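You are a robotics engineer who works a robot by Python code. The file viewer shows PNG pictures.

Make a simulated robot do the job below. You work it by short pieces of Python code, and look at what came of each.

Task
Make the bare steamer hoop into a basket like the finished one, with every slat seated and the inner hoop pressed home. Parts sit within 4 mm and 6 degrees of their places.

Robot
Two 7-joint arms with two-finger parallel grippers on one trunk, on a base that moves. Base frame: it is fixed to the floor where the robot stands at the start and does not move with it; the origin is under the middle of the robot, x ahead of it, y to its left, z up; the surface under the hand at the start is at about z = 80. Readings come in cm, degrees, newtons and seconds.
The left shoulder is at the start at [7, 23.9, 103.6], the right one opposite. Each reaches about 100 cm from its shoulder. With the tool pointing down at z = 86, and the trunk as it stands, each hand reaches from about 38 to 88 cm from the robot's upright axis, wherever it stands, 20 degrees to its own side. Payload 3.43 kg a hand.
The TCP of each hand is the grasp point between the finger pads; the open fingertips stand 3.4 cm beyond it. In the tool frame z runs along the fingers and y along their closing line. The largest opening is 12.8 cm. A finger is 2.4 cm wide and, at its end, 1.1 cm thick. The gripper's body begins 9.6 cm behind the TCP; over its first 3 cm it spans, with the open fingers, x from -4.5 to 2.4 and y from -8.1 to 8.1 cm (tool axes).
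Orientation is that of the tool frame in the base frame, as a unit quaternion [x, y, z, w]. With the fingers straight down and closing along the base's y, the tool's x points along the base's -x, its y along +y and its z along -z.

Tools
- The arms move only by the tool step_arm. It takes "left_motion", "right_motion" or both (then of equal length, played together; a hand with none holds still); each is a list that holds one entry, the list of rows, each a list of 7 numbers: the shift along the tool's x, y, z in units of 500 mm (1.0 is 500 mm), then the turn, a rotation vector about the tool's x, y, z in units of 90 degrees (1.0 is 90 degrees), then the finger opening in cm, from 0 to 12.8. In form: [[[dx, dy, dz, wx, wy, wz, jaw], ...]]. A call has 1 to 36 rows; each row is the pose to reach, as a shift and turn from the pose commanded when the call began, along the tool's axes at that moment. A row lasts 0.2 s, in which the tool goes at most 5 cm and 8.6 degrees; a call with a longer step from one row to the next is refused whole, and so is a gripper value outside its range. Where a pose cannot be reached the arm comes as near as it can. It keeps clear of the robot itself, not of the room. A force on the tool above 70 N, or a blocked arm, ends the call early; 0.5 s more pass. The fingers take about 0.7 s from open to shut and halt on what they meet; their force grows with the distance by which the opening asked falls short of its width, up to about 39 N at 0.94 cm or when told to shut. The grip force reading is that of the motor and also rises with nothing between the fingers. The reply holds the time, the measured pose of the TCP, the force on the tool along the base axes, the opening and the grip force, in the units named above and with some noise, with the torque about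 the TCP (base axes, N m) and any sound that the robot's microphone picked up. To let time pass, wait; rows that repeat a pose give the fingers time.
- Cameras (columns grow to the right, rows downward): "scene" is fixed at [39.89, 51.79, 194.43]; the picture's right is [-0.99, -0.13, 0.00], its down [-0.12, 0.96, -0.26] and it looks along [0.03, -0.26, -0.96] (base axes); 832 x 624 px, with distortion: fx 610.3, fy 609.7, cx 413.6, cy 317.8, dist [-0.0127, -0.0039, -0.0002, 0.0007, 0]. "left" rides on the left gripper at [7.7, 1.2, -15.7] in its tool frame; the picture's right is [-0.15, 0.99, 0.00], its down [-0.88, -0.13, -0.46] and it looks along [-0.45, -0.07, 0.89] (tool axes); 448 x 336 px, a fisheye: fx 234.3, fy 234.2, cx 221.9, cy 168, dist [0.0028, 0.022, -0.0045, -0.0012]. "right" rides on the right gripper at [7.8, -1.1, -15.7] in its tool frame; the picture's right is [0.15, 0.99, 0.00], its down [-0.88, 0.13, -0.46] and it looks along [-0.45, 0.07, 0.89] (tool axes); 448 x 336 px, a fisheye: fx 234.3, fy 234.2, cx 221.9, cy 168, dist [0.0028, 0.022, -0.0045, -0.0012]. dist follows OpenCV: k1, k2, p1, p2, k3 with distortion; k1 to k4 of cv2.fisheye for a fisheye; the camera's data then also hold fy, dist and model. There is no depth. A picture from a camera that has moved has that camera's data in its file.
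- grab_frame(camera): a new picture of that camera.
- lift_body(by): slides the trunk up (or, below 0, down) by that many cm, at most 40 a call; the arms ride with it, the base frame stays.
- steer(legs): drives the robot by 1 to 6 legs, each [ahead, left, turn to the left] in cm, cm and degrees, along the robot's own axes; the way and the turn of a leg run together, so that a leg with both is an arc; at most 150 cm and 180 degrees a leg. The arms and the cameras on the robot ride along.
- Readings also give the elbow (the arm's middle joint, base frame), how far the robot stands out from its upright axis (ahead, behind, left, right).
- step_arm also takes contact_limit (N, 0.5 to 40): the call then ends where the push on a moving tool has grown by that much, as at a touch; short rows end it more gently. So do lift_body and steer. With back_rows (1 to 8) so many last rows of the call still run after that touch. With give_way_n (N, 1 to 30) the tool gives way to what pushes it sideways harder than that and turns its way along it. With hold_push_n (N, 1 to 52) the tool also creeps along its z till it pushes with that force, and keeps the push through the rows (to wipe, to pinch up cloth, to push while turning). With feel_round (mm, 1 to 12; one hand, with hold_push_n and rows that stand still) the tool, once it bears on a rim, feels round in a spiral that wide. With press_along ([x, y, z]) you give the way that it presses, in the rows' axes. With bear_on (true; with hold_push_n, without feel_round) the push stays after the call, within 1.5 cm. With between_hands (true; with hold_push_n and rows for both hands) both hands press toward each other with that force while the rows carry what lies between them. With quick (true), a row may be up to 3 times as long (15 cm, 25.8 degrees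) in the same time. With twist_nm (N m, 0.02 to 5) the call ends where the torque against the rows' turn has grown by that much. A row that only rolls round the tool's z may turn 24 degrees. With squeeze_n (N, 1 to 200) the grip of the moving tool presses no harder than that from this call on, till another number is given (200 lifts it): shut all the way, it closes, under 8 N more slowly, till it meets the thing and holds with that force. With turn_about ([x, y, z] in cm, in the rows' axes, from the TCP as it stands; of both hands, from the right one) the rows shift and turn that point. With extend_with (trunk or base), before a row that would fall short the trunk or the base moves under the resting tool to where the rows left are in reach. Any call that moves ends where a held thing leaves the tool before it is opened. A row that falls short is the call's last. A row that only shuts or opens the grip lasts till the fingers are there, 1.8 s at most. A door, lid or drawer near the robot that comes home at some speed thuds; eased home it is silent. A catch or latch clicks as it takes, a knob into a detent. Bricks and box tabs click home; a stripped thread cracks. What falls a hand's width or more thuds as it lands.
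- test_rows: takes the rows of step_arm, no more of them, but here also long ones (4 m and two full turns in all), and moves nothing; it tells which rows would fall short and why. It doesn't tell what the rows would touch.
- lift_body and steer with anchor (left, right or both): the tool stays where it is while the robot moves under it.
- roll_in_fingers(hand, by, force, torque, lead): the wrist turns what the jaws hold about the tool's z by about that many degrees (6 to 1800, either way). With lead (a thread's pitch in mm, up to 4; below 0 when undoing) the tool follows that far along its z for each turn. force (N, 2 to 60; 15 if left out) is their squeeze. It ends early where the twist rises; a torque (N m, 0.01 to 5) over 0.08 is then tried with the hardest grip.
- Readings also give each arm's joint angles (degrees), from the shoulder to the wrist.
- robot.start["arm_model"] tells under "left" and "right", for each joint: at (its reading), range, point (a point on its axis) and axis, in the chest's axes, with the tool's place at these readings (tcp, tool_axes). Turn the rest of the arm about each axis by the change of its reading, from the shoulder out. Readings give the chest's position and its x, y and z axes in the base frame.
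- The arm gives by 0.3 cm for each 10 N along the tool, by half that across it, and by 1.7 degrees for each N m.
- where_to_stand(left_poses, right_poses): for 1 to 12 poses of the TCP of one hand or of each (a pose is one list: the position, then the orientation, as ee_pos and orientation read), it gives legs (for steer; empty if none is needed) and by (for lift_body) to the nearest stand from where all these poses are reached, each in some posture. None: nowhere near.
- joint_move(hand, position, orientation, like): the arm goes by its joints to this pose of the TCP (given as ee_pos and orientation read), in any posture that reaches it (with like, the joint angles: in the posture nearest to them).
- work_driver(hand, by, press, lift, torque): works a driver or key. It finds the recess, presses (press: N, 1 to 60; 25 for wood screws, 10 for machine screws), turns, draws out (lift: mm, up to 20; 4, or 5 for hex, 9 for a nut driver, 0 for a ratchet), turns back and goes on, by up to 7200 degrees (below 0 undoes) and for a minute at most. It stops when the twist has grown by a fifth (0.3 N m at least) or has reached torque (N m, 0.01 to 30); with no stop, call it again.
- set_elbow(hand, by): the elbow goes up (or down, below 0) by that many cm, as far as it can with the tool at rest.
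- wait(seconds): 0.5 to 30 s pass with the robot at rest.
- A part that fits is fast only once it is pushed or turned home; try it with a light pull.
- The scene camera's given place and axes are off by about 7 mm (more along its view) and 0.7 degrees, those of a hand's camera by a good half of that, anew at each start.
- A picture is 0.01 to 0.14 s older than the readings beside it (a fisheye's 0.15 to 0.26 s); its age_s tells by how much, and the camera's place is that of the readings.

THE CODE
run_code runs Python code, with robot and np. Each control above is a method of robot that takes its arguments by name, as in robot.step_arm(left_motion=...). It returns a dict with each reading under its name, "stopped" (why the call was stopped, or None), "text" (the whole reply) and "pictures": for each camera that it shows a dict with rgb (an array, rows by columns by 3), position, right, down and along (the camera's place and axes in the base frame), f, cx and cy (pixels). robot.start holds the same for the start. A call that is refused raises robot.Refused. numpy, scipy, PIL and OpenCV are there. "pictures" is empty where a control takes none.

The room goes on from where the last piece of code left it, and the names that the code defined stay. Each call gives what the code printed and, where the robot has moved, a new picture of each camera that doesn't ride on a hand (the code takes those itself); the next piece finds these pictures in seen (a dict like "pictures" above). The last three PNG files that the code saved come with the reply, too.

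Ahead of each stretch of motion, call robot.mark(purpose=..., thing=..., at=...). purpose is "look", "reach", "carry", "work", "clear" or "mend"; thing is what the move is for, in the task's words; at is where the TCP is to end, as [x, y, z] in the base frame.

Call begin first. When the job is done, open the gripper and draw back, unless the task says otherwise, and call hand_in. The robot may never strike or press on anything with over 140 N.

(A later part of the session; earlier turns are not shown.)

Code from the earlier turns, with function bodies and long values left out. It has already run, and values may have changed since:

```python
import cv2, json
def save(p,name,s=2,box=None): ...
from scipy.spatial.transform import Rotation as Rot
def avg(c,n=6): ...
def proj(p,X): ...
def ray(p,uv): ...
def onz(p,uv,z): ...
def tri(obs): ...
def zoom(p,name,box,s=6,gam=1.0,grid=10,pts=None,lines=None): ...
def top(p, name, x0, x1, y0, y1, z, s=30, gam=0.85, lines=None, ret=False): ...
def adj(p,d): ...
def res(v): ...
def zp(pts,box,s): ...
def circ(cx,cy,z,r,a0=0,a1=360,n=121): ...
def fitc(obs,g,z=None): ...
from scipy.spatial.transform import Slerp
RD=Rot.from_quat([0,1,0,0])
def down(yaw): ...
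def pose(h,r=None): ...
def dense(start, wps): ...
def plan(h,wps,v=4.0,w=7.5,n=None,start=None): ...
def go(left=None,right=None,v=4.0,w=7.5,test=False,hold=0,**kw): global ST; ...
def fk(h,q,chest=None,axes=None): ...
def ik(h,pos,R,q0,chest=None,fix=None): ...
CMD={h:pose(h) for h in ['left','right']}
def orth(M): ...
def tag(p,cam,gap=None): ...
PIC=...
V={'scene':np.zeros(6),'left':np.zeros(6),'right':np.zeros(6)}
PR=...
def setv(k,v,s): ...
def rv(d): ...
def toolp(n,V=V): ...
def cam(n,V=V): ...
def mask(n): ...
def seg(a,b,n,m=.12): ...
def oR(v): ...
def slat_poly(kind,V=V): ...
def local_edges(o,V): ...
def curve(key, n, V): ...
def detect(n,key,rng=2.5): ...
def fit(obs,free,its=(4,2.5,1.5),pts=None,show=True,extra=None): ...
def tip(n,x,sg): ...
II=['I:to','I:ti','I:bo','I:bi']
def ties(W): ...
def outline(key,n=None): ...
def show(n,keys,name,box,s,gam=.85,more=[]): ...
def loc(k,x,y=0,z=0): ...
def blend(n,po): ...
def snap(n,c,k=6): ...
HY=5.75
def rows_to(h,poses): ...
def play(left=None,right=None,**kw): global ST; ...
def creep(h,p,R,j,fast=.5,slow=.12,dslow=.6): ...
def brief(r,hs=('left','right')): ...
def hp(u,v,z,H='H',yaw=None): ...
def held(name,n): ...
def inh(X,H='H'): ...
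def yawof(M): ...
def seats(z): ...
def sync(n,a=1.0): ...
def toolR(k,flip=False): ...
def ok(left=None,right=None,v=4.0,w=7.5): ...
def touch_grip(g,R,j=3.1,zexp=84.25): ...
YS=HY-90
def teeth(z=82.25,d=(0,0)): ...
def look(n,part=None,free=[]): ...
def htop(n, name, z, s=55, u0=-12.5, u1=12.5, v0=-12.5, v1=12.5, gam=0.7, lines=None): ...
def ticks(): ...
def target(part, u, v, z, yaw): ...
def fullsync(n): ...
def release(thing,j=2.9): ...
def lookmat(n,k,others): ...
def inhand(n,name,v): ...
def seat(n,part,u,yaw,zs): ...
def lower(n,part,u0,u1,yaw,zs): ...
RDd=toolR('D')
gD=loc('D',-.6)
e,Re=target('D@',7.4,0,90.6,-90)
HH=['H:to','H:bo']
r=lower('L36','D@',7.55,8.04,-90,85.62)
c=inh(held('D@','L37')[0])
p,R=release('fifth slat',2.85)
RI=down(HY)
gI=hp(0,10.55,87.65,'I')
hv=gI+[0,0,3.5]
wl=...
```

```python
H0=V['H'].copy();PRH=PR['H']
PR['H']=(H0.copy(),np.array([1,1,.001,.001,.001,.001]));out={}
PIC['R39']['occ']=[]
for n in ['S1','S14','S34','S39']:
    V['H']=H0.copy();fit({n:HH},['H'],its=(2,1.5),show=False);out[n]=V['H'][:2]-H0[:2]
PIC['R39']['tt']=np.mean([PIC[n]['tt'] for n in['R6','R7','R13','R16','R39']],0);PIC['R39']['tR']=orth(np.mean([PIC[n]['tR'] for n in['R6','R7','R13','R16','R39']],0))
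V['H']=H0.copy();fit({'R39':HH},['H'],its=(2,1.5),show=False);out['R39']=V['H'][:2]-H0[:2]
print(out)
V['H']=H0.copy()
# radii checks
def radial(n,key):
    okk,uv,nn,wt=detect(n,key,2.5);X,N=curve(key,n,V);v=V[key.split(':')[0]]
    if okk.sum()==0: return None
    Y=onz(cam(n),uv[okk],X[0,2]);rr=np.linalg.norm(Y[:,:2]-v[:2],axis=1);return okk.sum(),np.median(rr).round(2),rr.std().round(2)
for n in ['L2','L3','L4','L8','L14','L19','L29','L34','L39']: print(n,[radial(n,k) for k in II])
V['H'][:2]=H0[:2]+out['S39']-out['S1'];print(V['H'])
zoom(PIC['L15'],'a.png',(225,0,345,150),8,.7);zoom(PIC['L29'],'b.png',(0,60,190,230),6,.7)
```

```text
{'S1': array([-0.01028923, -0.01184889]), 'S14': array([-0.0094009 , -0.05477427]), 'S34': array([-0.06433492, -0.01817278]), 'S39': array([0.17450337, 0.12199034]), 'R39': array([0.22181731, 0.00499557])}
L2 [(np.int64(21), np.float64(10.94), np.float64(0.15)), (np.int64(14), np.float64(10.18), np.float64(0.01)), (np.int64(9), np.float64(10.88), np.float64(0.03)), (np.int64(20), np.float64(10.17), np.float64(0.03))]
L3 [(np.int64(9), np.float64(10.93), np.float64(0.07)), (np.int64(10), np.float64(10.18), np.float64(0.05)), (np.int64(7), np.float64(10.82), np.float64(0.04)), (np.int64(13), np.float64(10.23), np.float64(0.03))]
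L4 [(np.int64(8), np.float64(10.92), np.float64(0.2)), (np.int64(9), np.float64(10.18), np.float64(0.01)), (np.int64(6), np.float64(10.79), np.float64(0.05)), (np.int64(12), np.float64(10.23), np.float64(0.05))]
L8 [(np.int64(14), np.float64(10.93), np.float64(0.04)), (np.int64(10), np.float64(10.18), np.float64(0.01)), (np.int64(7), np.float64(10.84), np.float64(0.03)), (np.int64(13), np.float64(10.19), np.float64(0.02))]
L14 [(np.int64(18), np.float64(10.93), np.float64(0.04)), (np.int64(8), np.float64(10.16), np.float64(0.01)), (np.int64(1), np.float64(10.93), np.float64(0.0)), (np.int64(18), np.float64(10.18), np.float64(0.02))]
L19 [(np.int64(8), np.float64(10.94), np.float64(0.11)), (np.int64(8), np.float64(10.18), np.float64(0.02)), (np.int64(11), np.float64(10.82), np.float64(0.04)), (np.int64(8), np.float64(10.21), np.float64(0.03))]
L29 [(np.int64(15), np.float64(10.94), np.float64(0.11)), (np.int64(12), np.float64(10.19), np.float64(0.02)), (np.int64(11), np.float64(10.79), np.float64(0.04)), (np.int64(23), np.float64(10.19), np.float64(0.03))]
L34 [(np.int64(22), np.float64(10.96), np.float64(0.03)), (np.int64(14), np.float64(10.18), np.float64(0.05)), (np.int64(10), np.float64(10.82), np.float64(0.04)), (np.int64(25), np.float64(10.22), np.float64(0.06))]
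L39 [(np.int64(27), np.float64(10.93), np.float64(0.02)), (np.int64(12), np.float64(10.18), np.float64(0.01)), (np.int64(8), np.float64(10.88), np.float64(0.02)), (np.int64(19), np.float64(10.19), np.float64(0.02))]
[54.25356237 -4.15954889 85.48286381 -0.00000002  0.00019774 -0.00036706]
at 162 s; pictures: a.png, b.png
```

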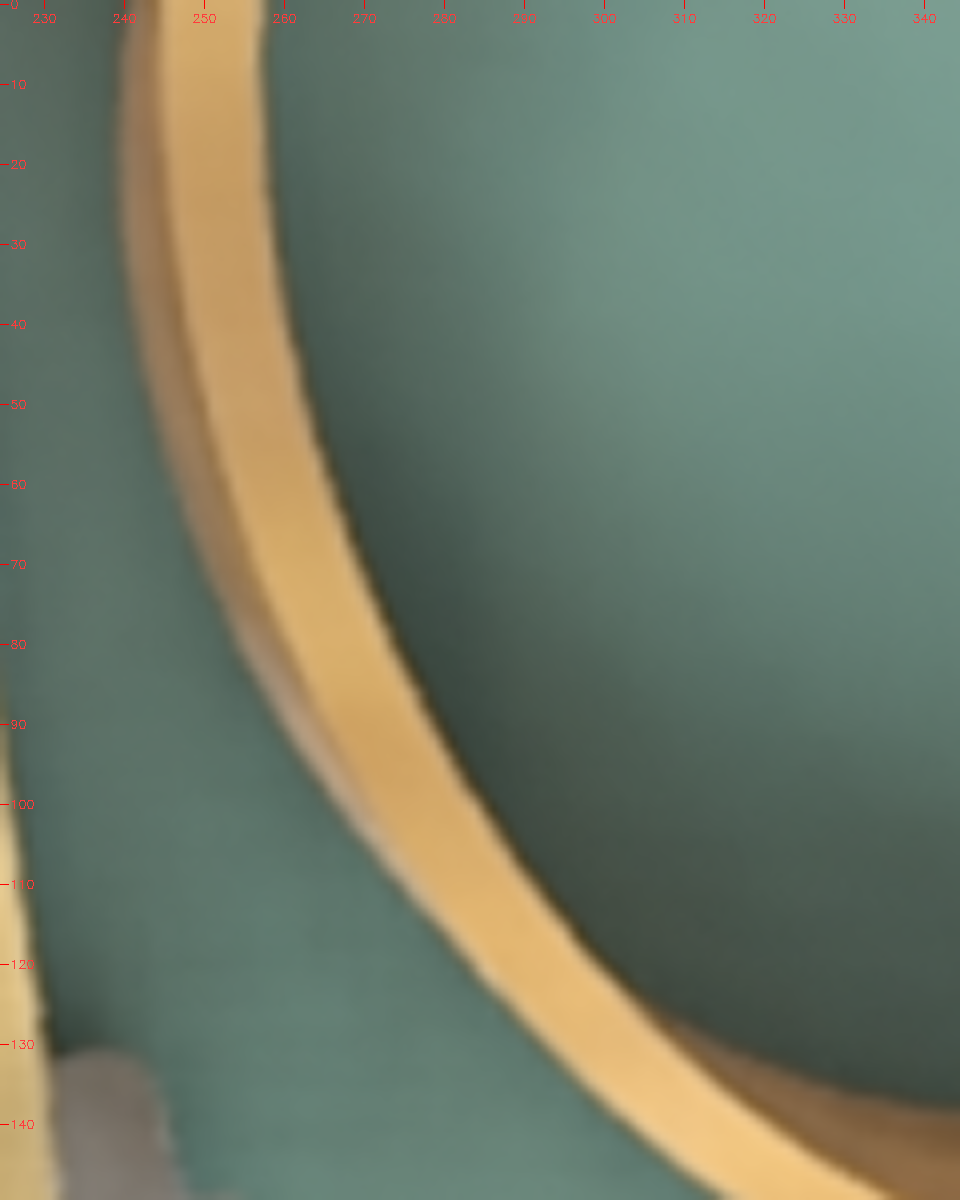

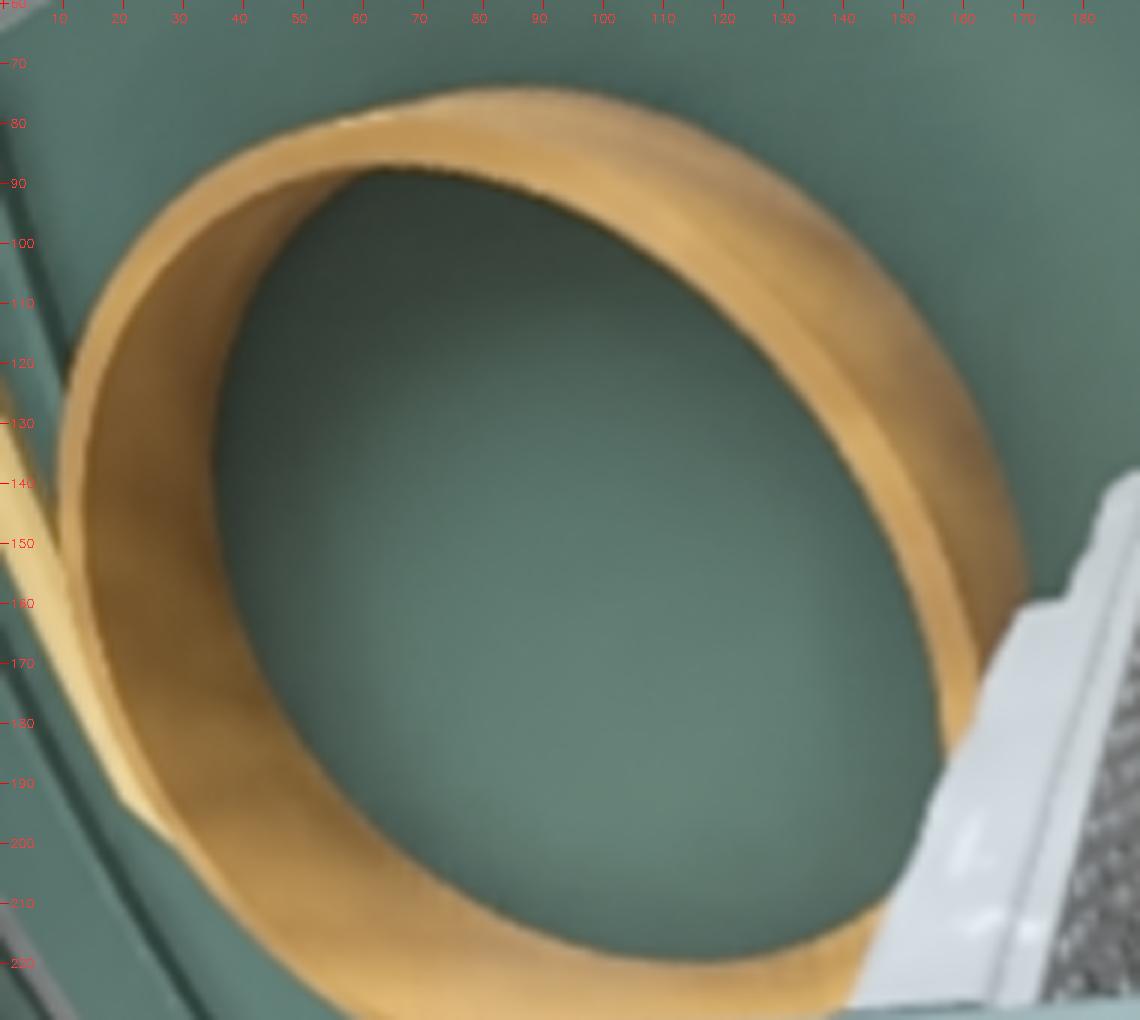

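```python
V['H'][:2]=[54.27,-4.22];PR['H']=(V['H'].copy(),np.array([.06,.06,.001,.001,.001,.001]))
fullsync('L39')
gI=hp(0,10.52,87.62,'I')
r=play(left=creep('left',gI,RI,2.85,dslow=.3,slow=.3),contact_limit=3);assert not r['stopped']
r=play(left=[(gI,RI,0)]*3,squeeze_n=200);assert .4<r['left_finger_gap']<1.1
snap('L40','left');PIC['L40']['chan']='r';PIC['L40']['hoops']=[]
IH=[k.replace('I','I@') for k in II]
setv('I@',[0,-10.52,-2.47,0,0,0],[.3,.1,.1,.001,1,3]);fit({'L40':IH},['I@'],its=(4,1.5))
robot.mark(purpose='carry',thing='inner hoop',at=list(hp(0,10.52,89.6)))
r=play(left=[(gI+[0,0,z],RI,0) for z in(.4,1.2,2.2,2.8,3,3,3)])
snap('L41','left');PIC['L41']['chan']='r';PIC['L41']['hoops']=[]
I40=V['I@'].copy();show('L41',['I@'],'a.png',(0,20,280,260),5,.8)
fit({'L41':IH},['I@'],its=(5,3,1.5));show('L41',['I@'],'b.png',(0,20,280,260),5,.8)
```

```text
t 164.1 stopped: None
  left [45.12 46.64 87.56] cmd [45.16 46.76 87.62] ypr [ 5.84  0.01 -0.23] F [-0.1, 0.3, 0.0] M [-0.01, 0.03, 0.01] gap 2.89 grip 0.1 q [104.  70. -95. 104.  97. -96.  41.]
t 165.1 stopped: None
  left [45.2  46.64 87.64] cmd [45.16 46.76 87.62] ypr [5.73 0.11 0.01] F [-0.4, -0.6, 0.2] M [-0.12, 0.1, -0.08] gap 0.69 grip 39.4 q [104.  70. -95. 104.  96. -96.  41.]
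   left_mean force [-0.1, 0.03, 0.45]
   right_mean force [0.06, -0.42, 0.02]
rms 0.26 68
I@ [  0.11 -10.57  -2.54  -0.    -0.26  -0.32] +- [0.02 0.03 0.05 0.   0.2  0.22]
t 166.6 stopped: None
  left [45.31 46.66 90.92] cmd [45.16 46.76 90.62] ypr [5.73 0.23 0.01] F [0.1, 0.1, -1.9] M [0.12, -0.01, -0.01] gap 0.69 grip 38.8 q [108.  69. -96. 103.  99. -99.  40.]
   left_mean force [-0.21, -0.46, -1.36]
   right_mean force [0.02, 0.08, -0.18]
rms 0.43 61
I@ [  0.17 -10.57  -2.6   -0.    -0.13   0.24] +- [0.02 0.03 0.06 0.   0.23 0.25]
at 167 s; pictures: scene, a.png, b.png
```

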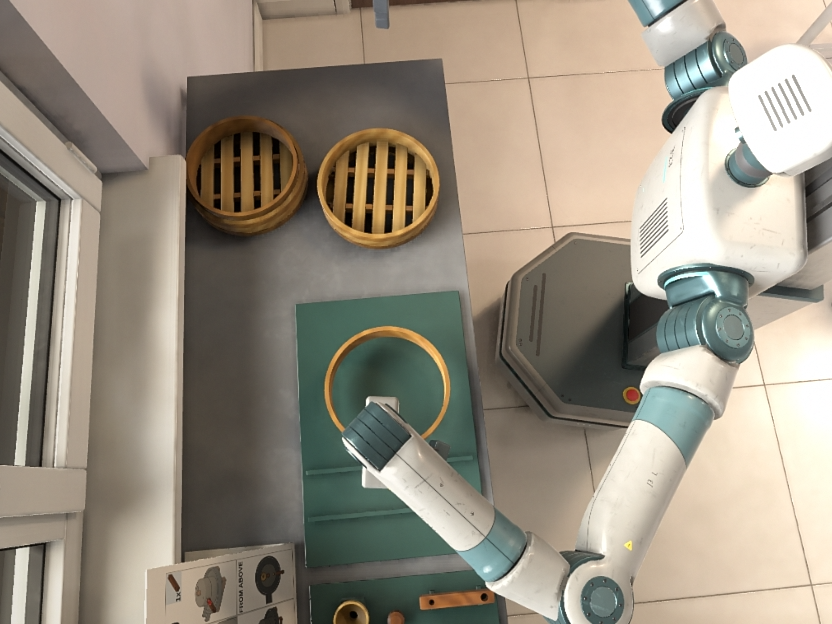

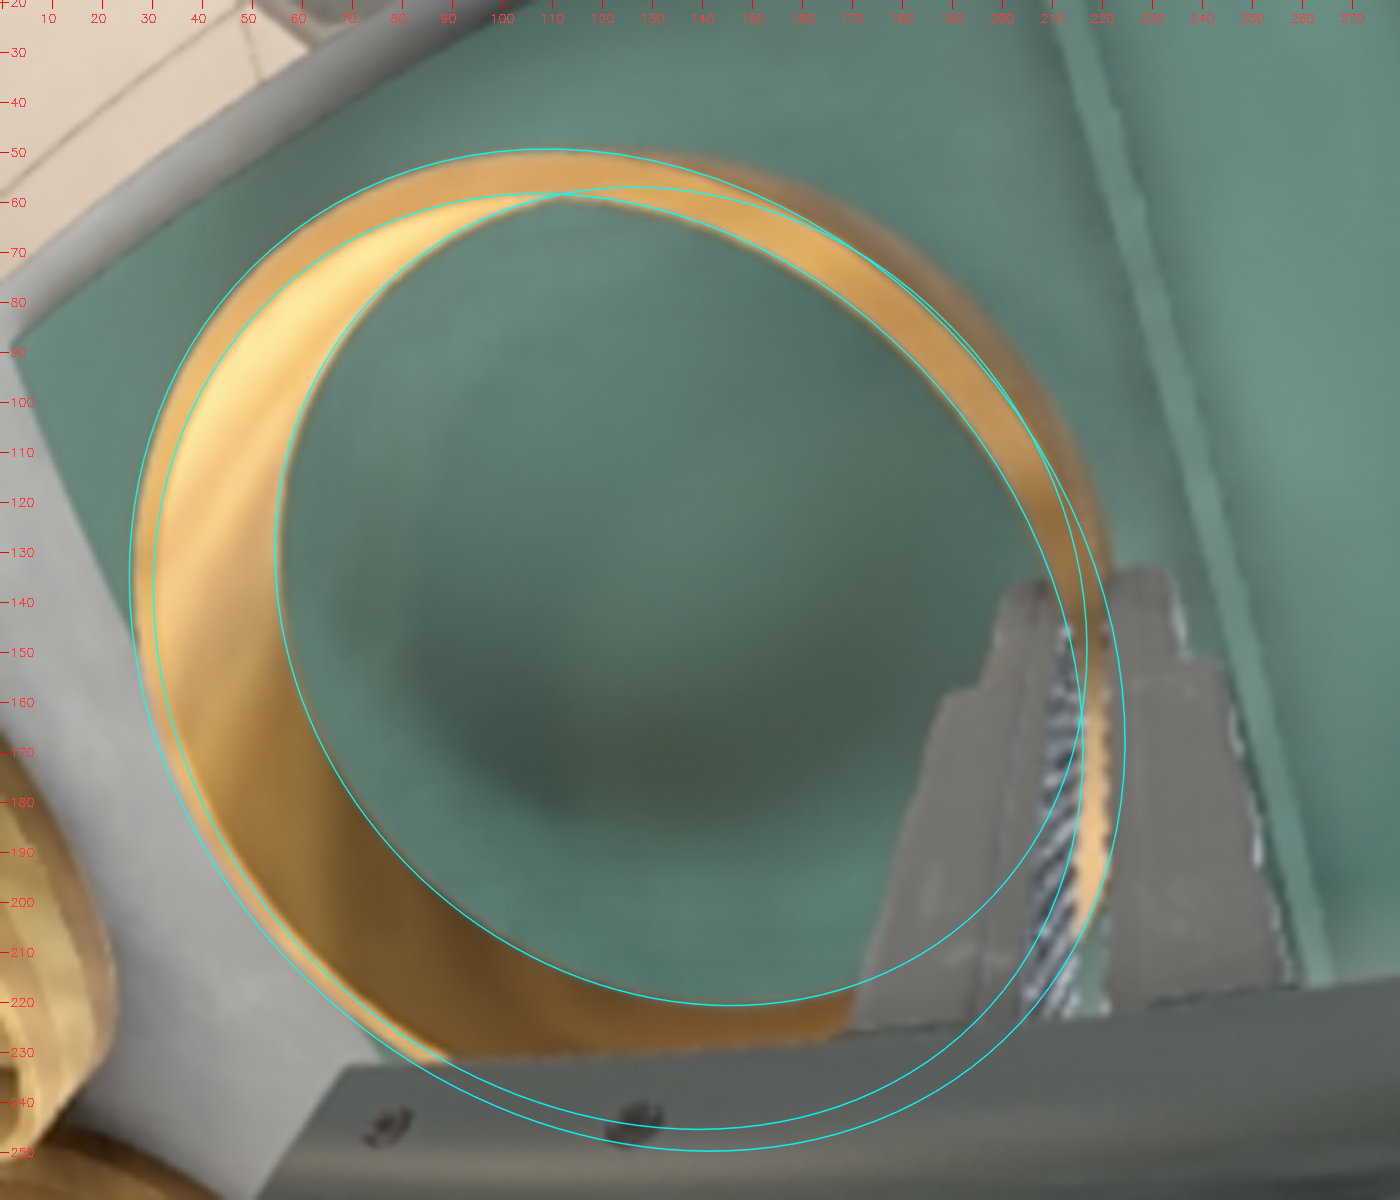

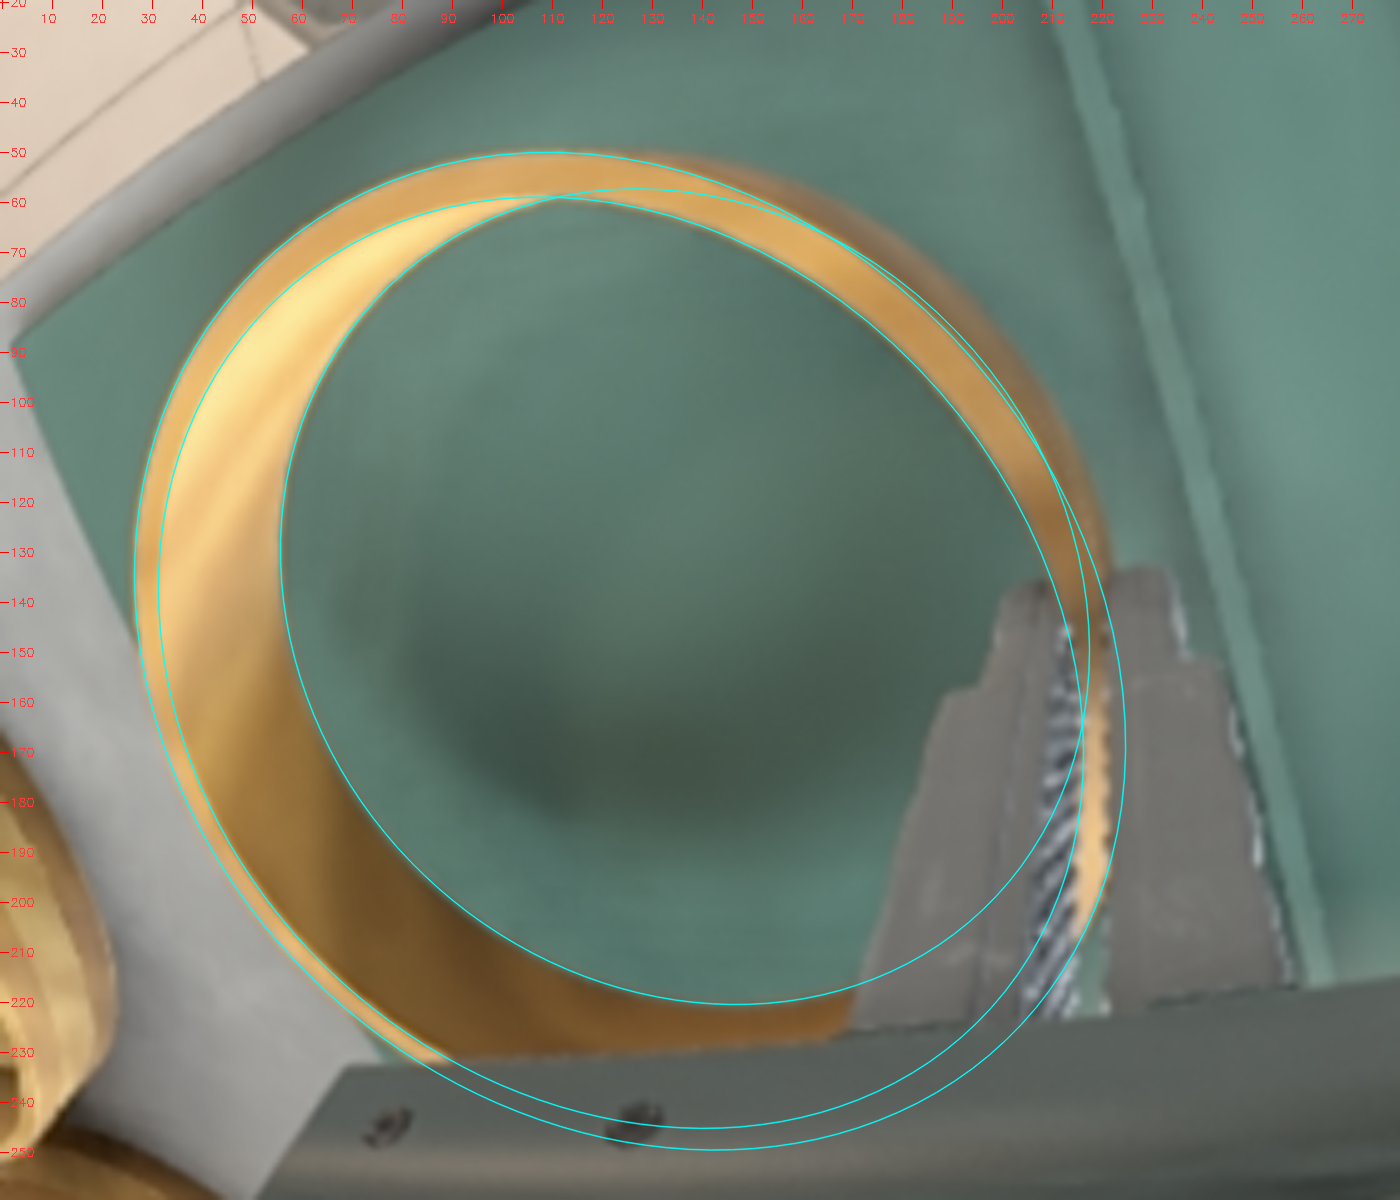

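```python
p,R=CMD['left'];CMD['left']=(p+[.07,-.05,.15],R)
e,Re=target('I@',0,0,93.8,0);Re=RI
wl=[(p+[.6,-3,3.5],R,0),(p+[3,-14,6],R,0),(e+[-.8,3.5,1.8],Re,0),(e+[0,.1,.5],Re,0),(e,Re,0)]
def lookI(n):
    snap(n,'left',8);PR['n'+n]=(np.zeros(6),np.array([.12,.12,.07,.1,.1,.1]));PIC[n]['hoops']=[]
    c=cam(n);t,M=toolp(n);v=V['I@']
    X=np.concatenate([circ(0,0,0,11.25),circ(0,0,-4.7,11.2)]);uv=proj(c,(X@oR(v).T+v[:3])@(M@RD.as_matrix()).T+t)
    PIC[n]['occ']=[cv2.convexHull(uv.round().astype(np.int32))[:,0]]
    fit({n:HH},['n'+n],its=(4,2,1.5));c,M=held('I@',n)
    print('inner top in hoop',inh(c).round(2),'bottom',inh(c-4.7*M[:,2]).round(2),'axis',M[:,2].round(4),'tool',toolp(n)[0].round(2))
if ok(wl,v=3.5):
    go(left=wl,v=3.5,hold=2);lookI('L42')
    snap('R42','right');snap('S42','scene');PIC['R42']['holder']='L42';PIC['S42']['holder']='L42'
    for k in('tt','tR'):PIC['R42'][k]=PIC['R39'][k]
    show('L42',['H','I@'],'a.png',(0,20,280,260),5.5,.8);show('R42',['H','I@'],'b.png',(295,40,448,215),7,.7);show('S42',['H','I@'],'c.png',(305,100,455,255),7,.7)
```

```text
14 every row is in reach
t 170.7 stopped: None
  left [53.31  6.26 93.55] cmd [53.05  6.29 93.8 ] ypr [5.73 0.22 0.13] F [0.9, 0.3, -0.9] M [0.14, 0.04, 0.01] gap 0.69 grip 39.2 q [107.  21. -93.  90. 106. -93.  74.]
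   left_mean force [0.34, 0.04, -1.41]
   right_mean force [-0.06, 0.27, -0.02]
rms 0.64 17
nL42 [ 0.11 -0.13  0.01 -0.02 -0.01  0.01] +- [0.04 0.08 0.07 0.1  0.1  0.1 ]
inner top in hoop [ 0.28 -0.2  90.99] bottom [ 0.27 -0.16 86.29] axis [ 0.0022 -0.0073  1.    ] tool [53.34  6.11 93.63]
at 171 s; pictures: scene, a.png, b.png, c.png
```

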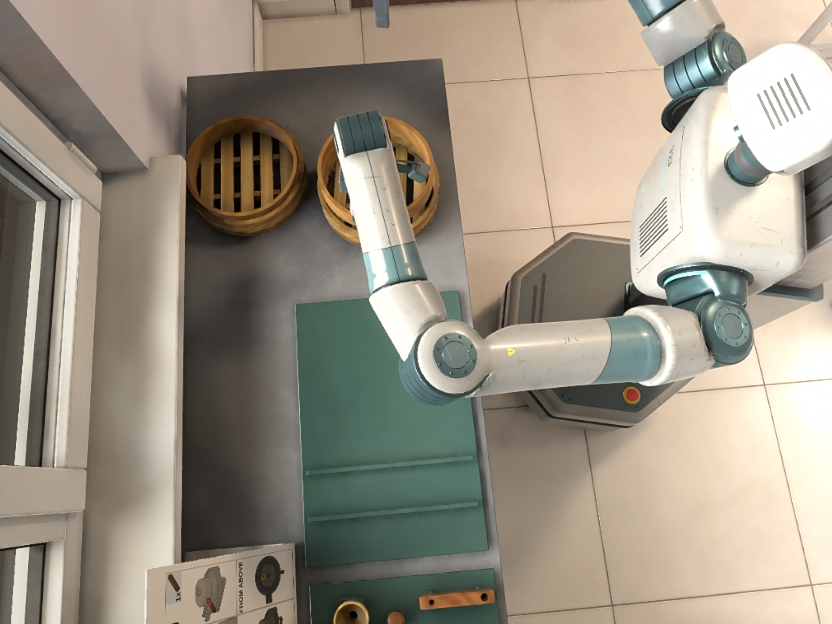

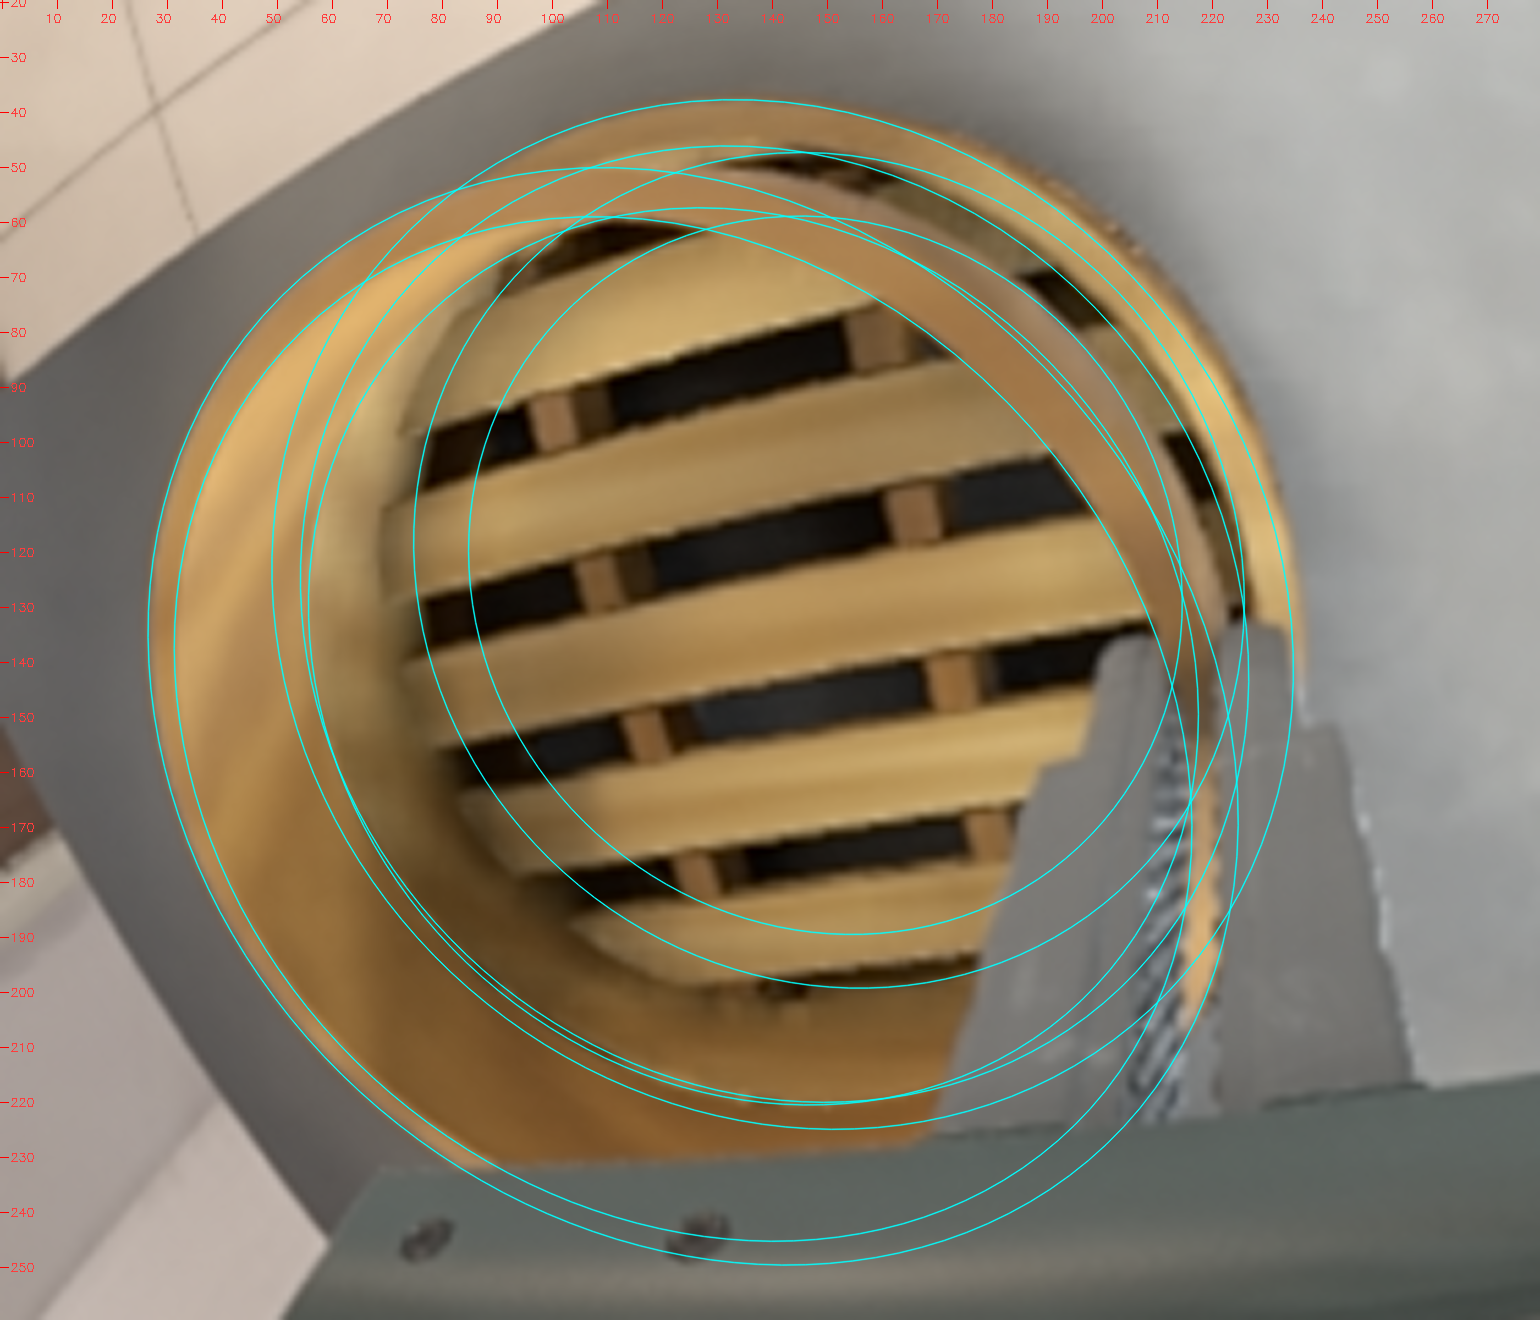

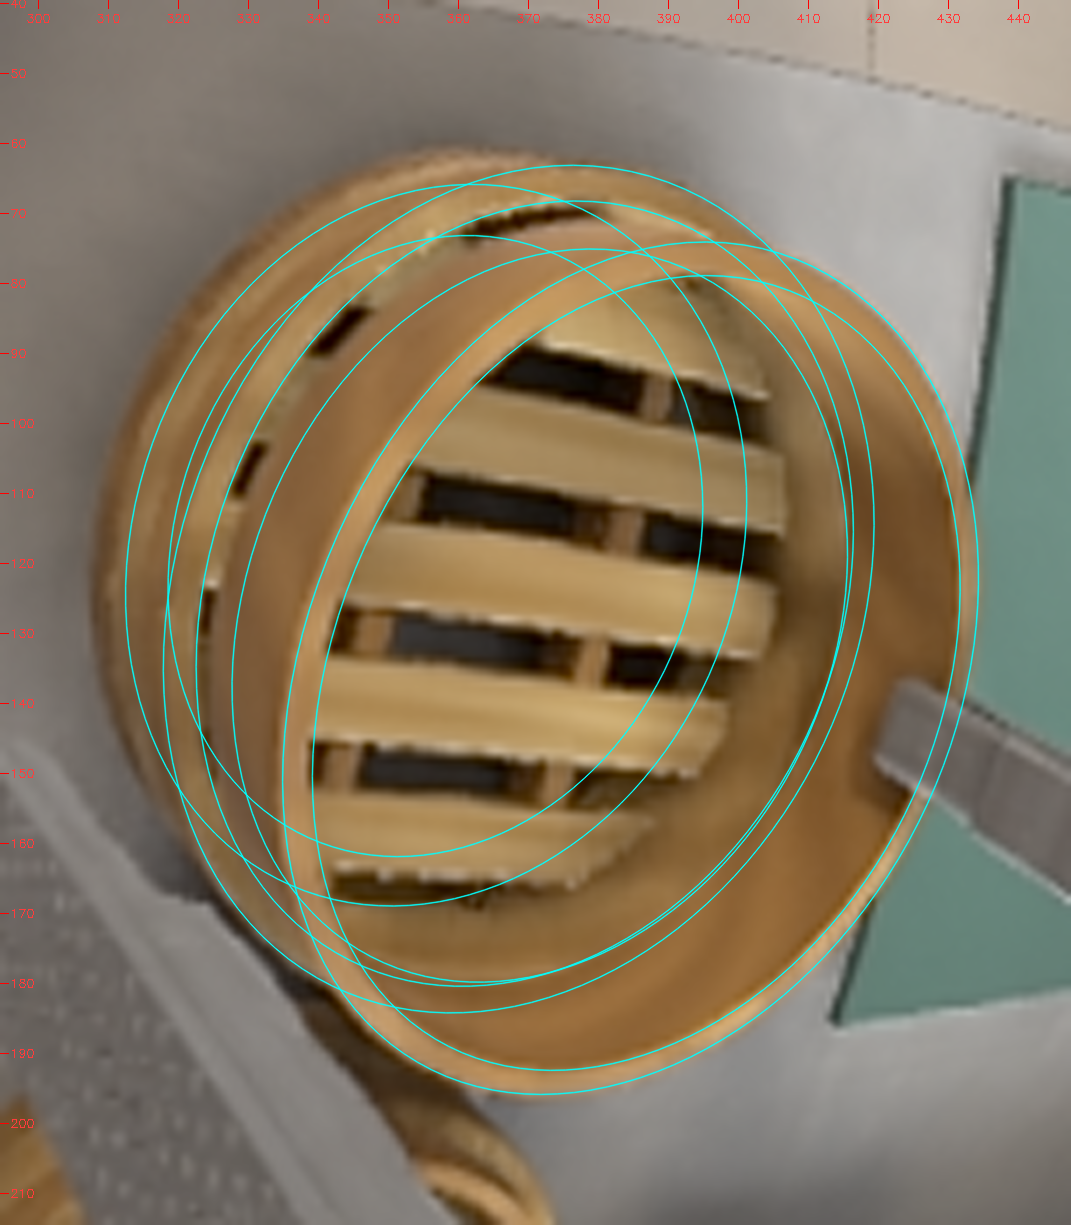

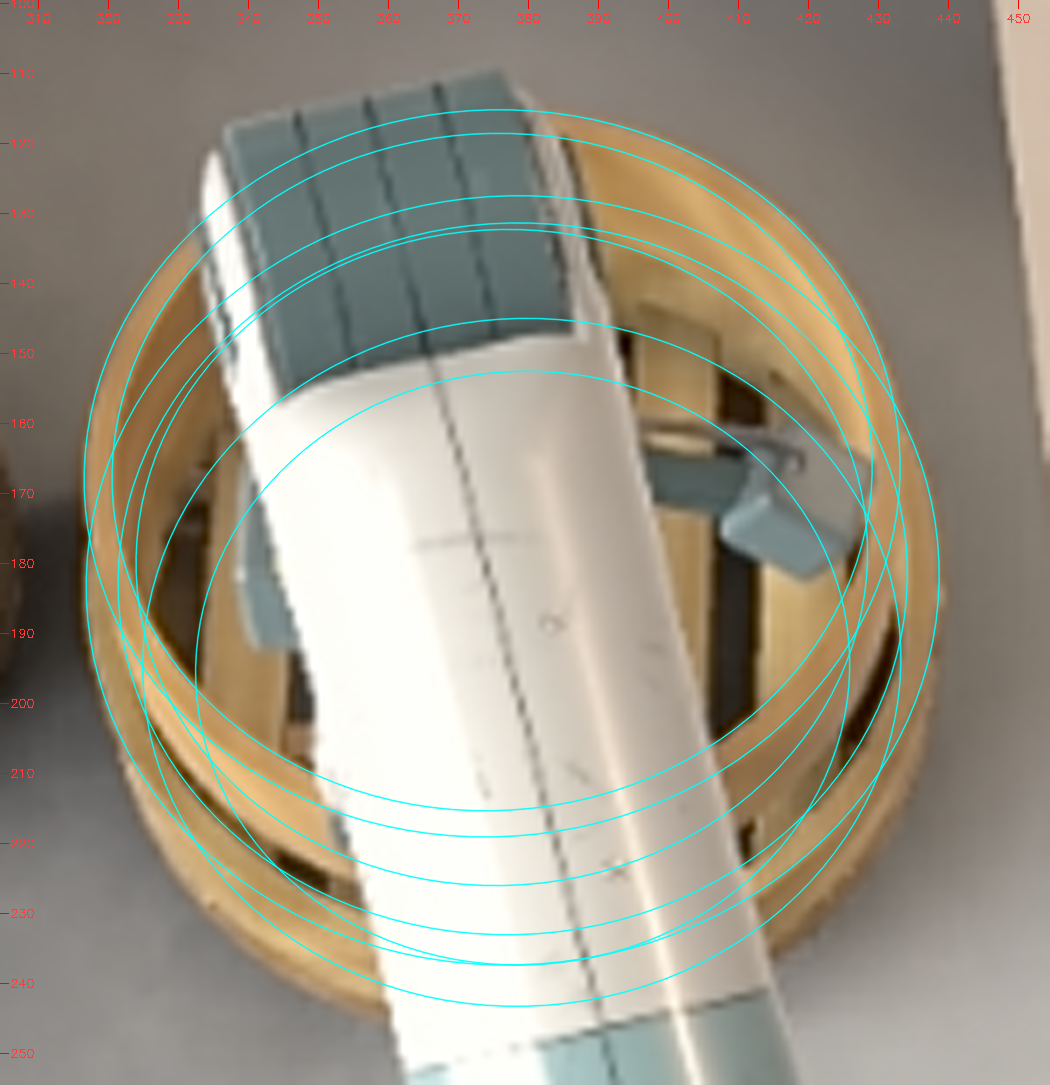

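```python
PIC['L42']['occ']=[]
htop('L42','a.png',85.48,70,-13,3,-5,13,lines=[circ(0,0,0,11.0)[:,:2],circ(0,0,0,11.94)[:,:2]])
htop('L42','b.png',82.25,55,-12,12,-12,12,lines=[[(u+a,v+b) for a,b in[(-.7,-.6),(.7,-.6),(.7,.6),(-.7,.6),(-.7,-.6)]] for u in(-6,-2,2,6) for v in(-4,4)]+[circ(0,0,0,10.95)[:,:2]])
```

```text
at 171 s; pictures: a.png, b.png
```

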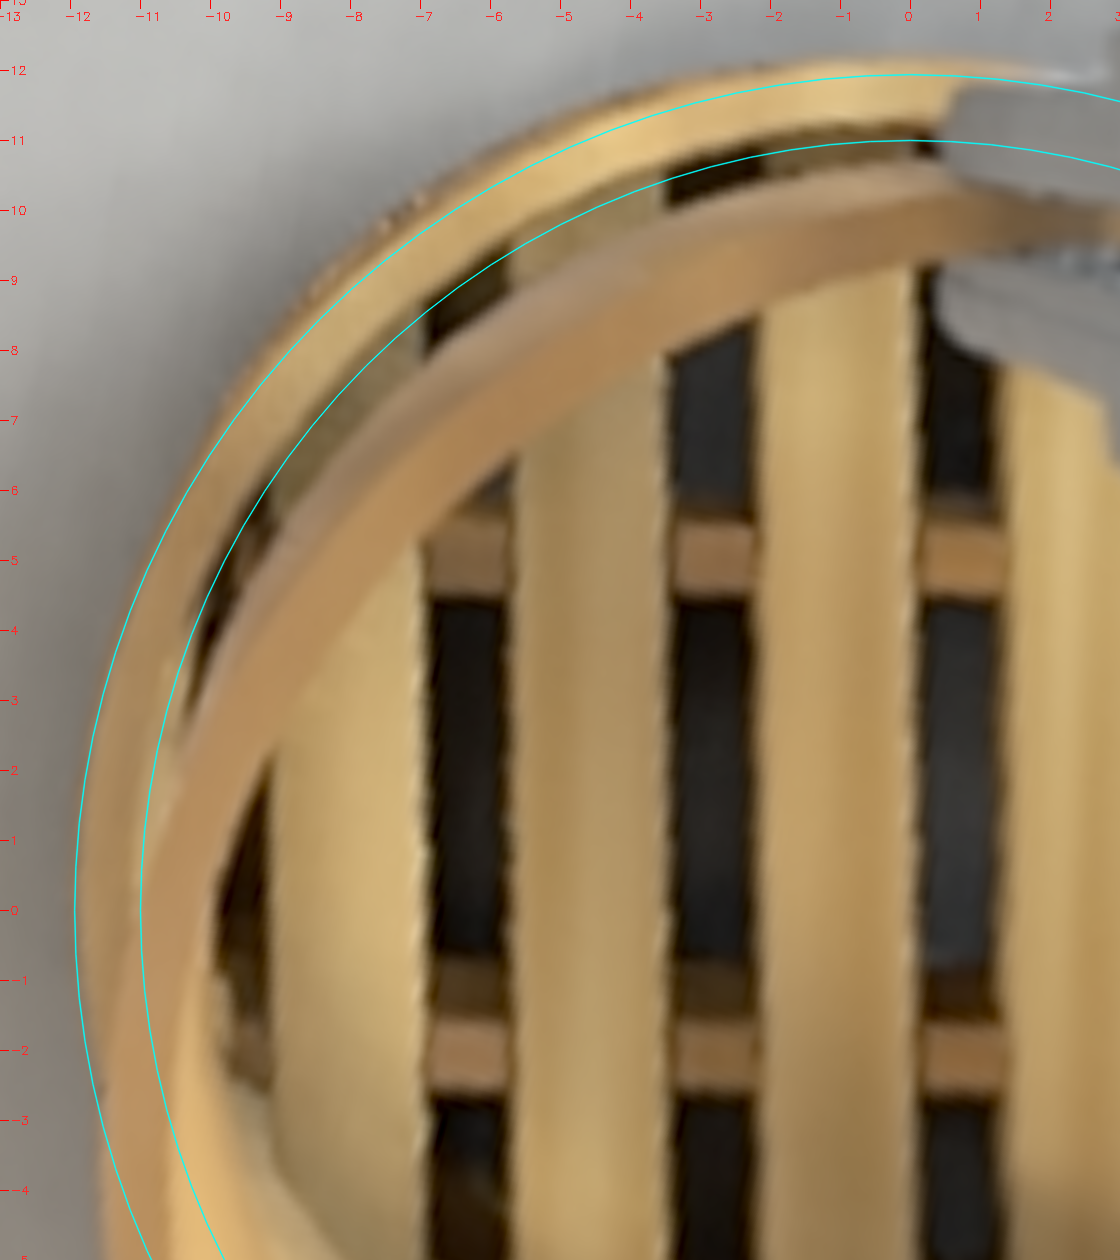

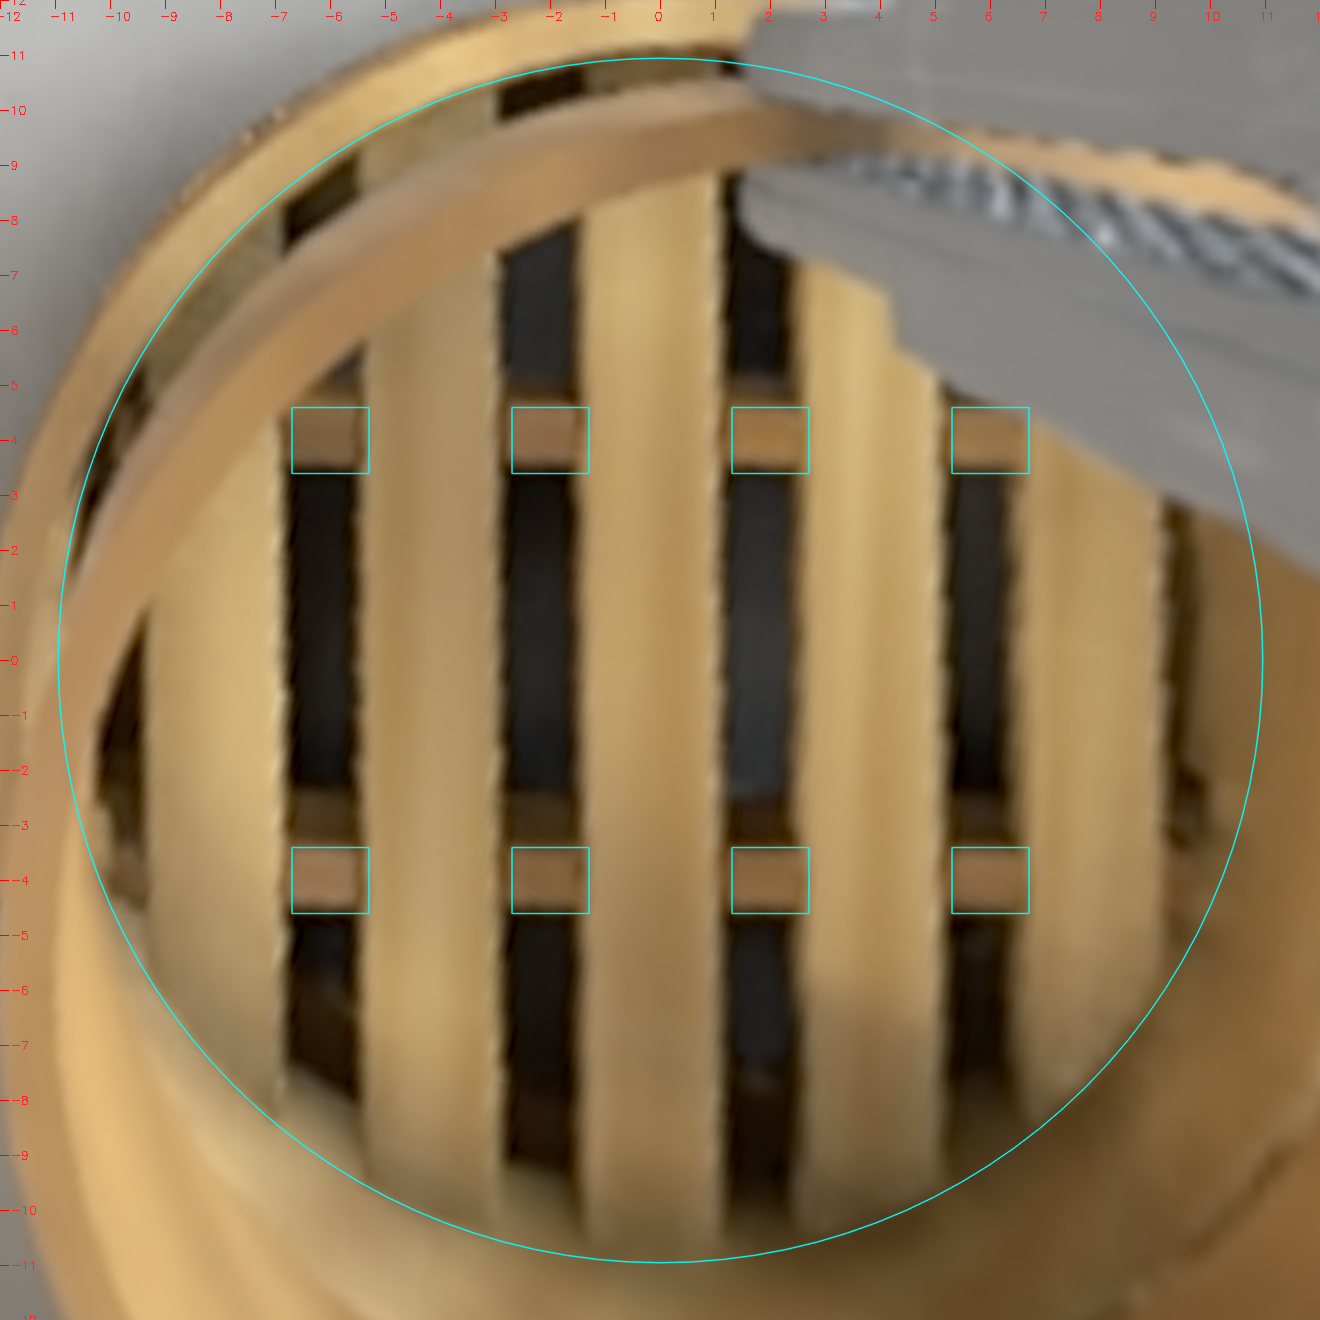

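```python
a=np.radians(HY);V['nL42'][:2]+=np.array([np.cos(a),np.sin(a)])*.03+np.array([-np.sin(a),np.cos(a)])*-.12
fullsync('L42');p0,R0_=CMD['left']
t,R=target('I@',0,0,93.3,0);sl=Slerp([0,1],Rot.concatenate([R0_,R]))
ps=[((p0+t)/2,sl(.5),0),(t,R,0)]+[(np.r_[t[:2],z],R,0) for z in list(np.arange(93.15,92.2,-.15))+list(np.arange(92.0,89.1,-.2))]
r=play(left=ps,contact_limit=2.5)
CMD['left']=(np.r_[t[:2],r['left_ee_pos'][2]],R)
lookI('L43');snap('R43','right');PIC['R43']['holder']='L43'
for k in('tt','tR'):PIC['R43'][k]=PIC['R39'][k]
show('L43',['I@'],'a.png',(0,20,280,260),5.5,.8);show('R43',[],'b.png',(295,40,448,215),7,.7)
```

```text
t 173.6 stopped: stopped in row 12 (left hand): the force on the tool changed by as much as was asked; the commanded pose now lies on the row's line, as far along as the tool got
  left [52.84  6.36 92.08] cmd [52.84  6.36 92.08] ypr [ 5.73  0.13 -0.34] F [0.2, -0.5, -0.3] M [0.12, 0.03, 0.04] gap 0.69 grip 38.5 q [105.  22. -93.  92. 104. -92.  75.]
   stopped in row 12 (left hand) the force on the tool changed by as much as was asked; the commanded pose now lies on the row's line, as far along as the tool got
rms 0.34 17
nL43 [ 0.08 -0.1   0.01 -0.01 -0.01  0.01] +- [0.03 0.05 0.07 0.1  0.1  0.1 ]
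inner top in hoop [-0.11  0.09 89.53] bottom [-0.11  0.09 84.83] axis [0.0002 0.     1.    ] tool [52.92  6.37 92.09]
at 174 s; pictures: scene, a.png, b.png
```

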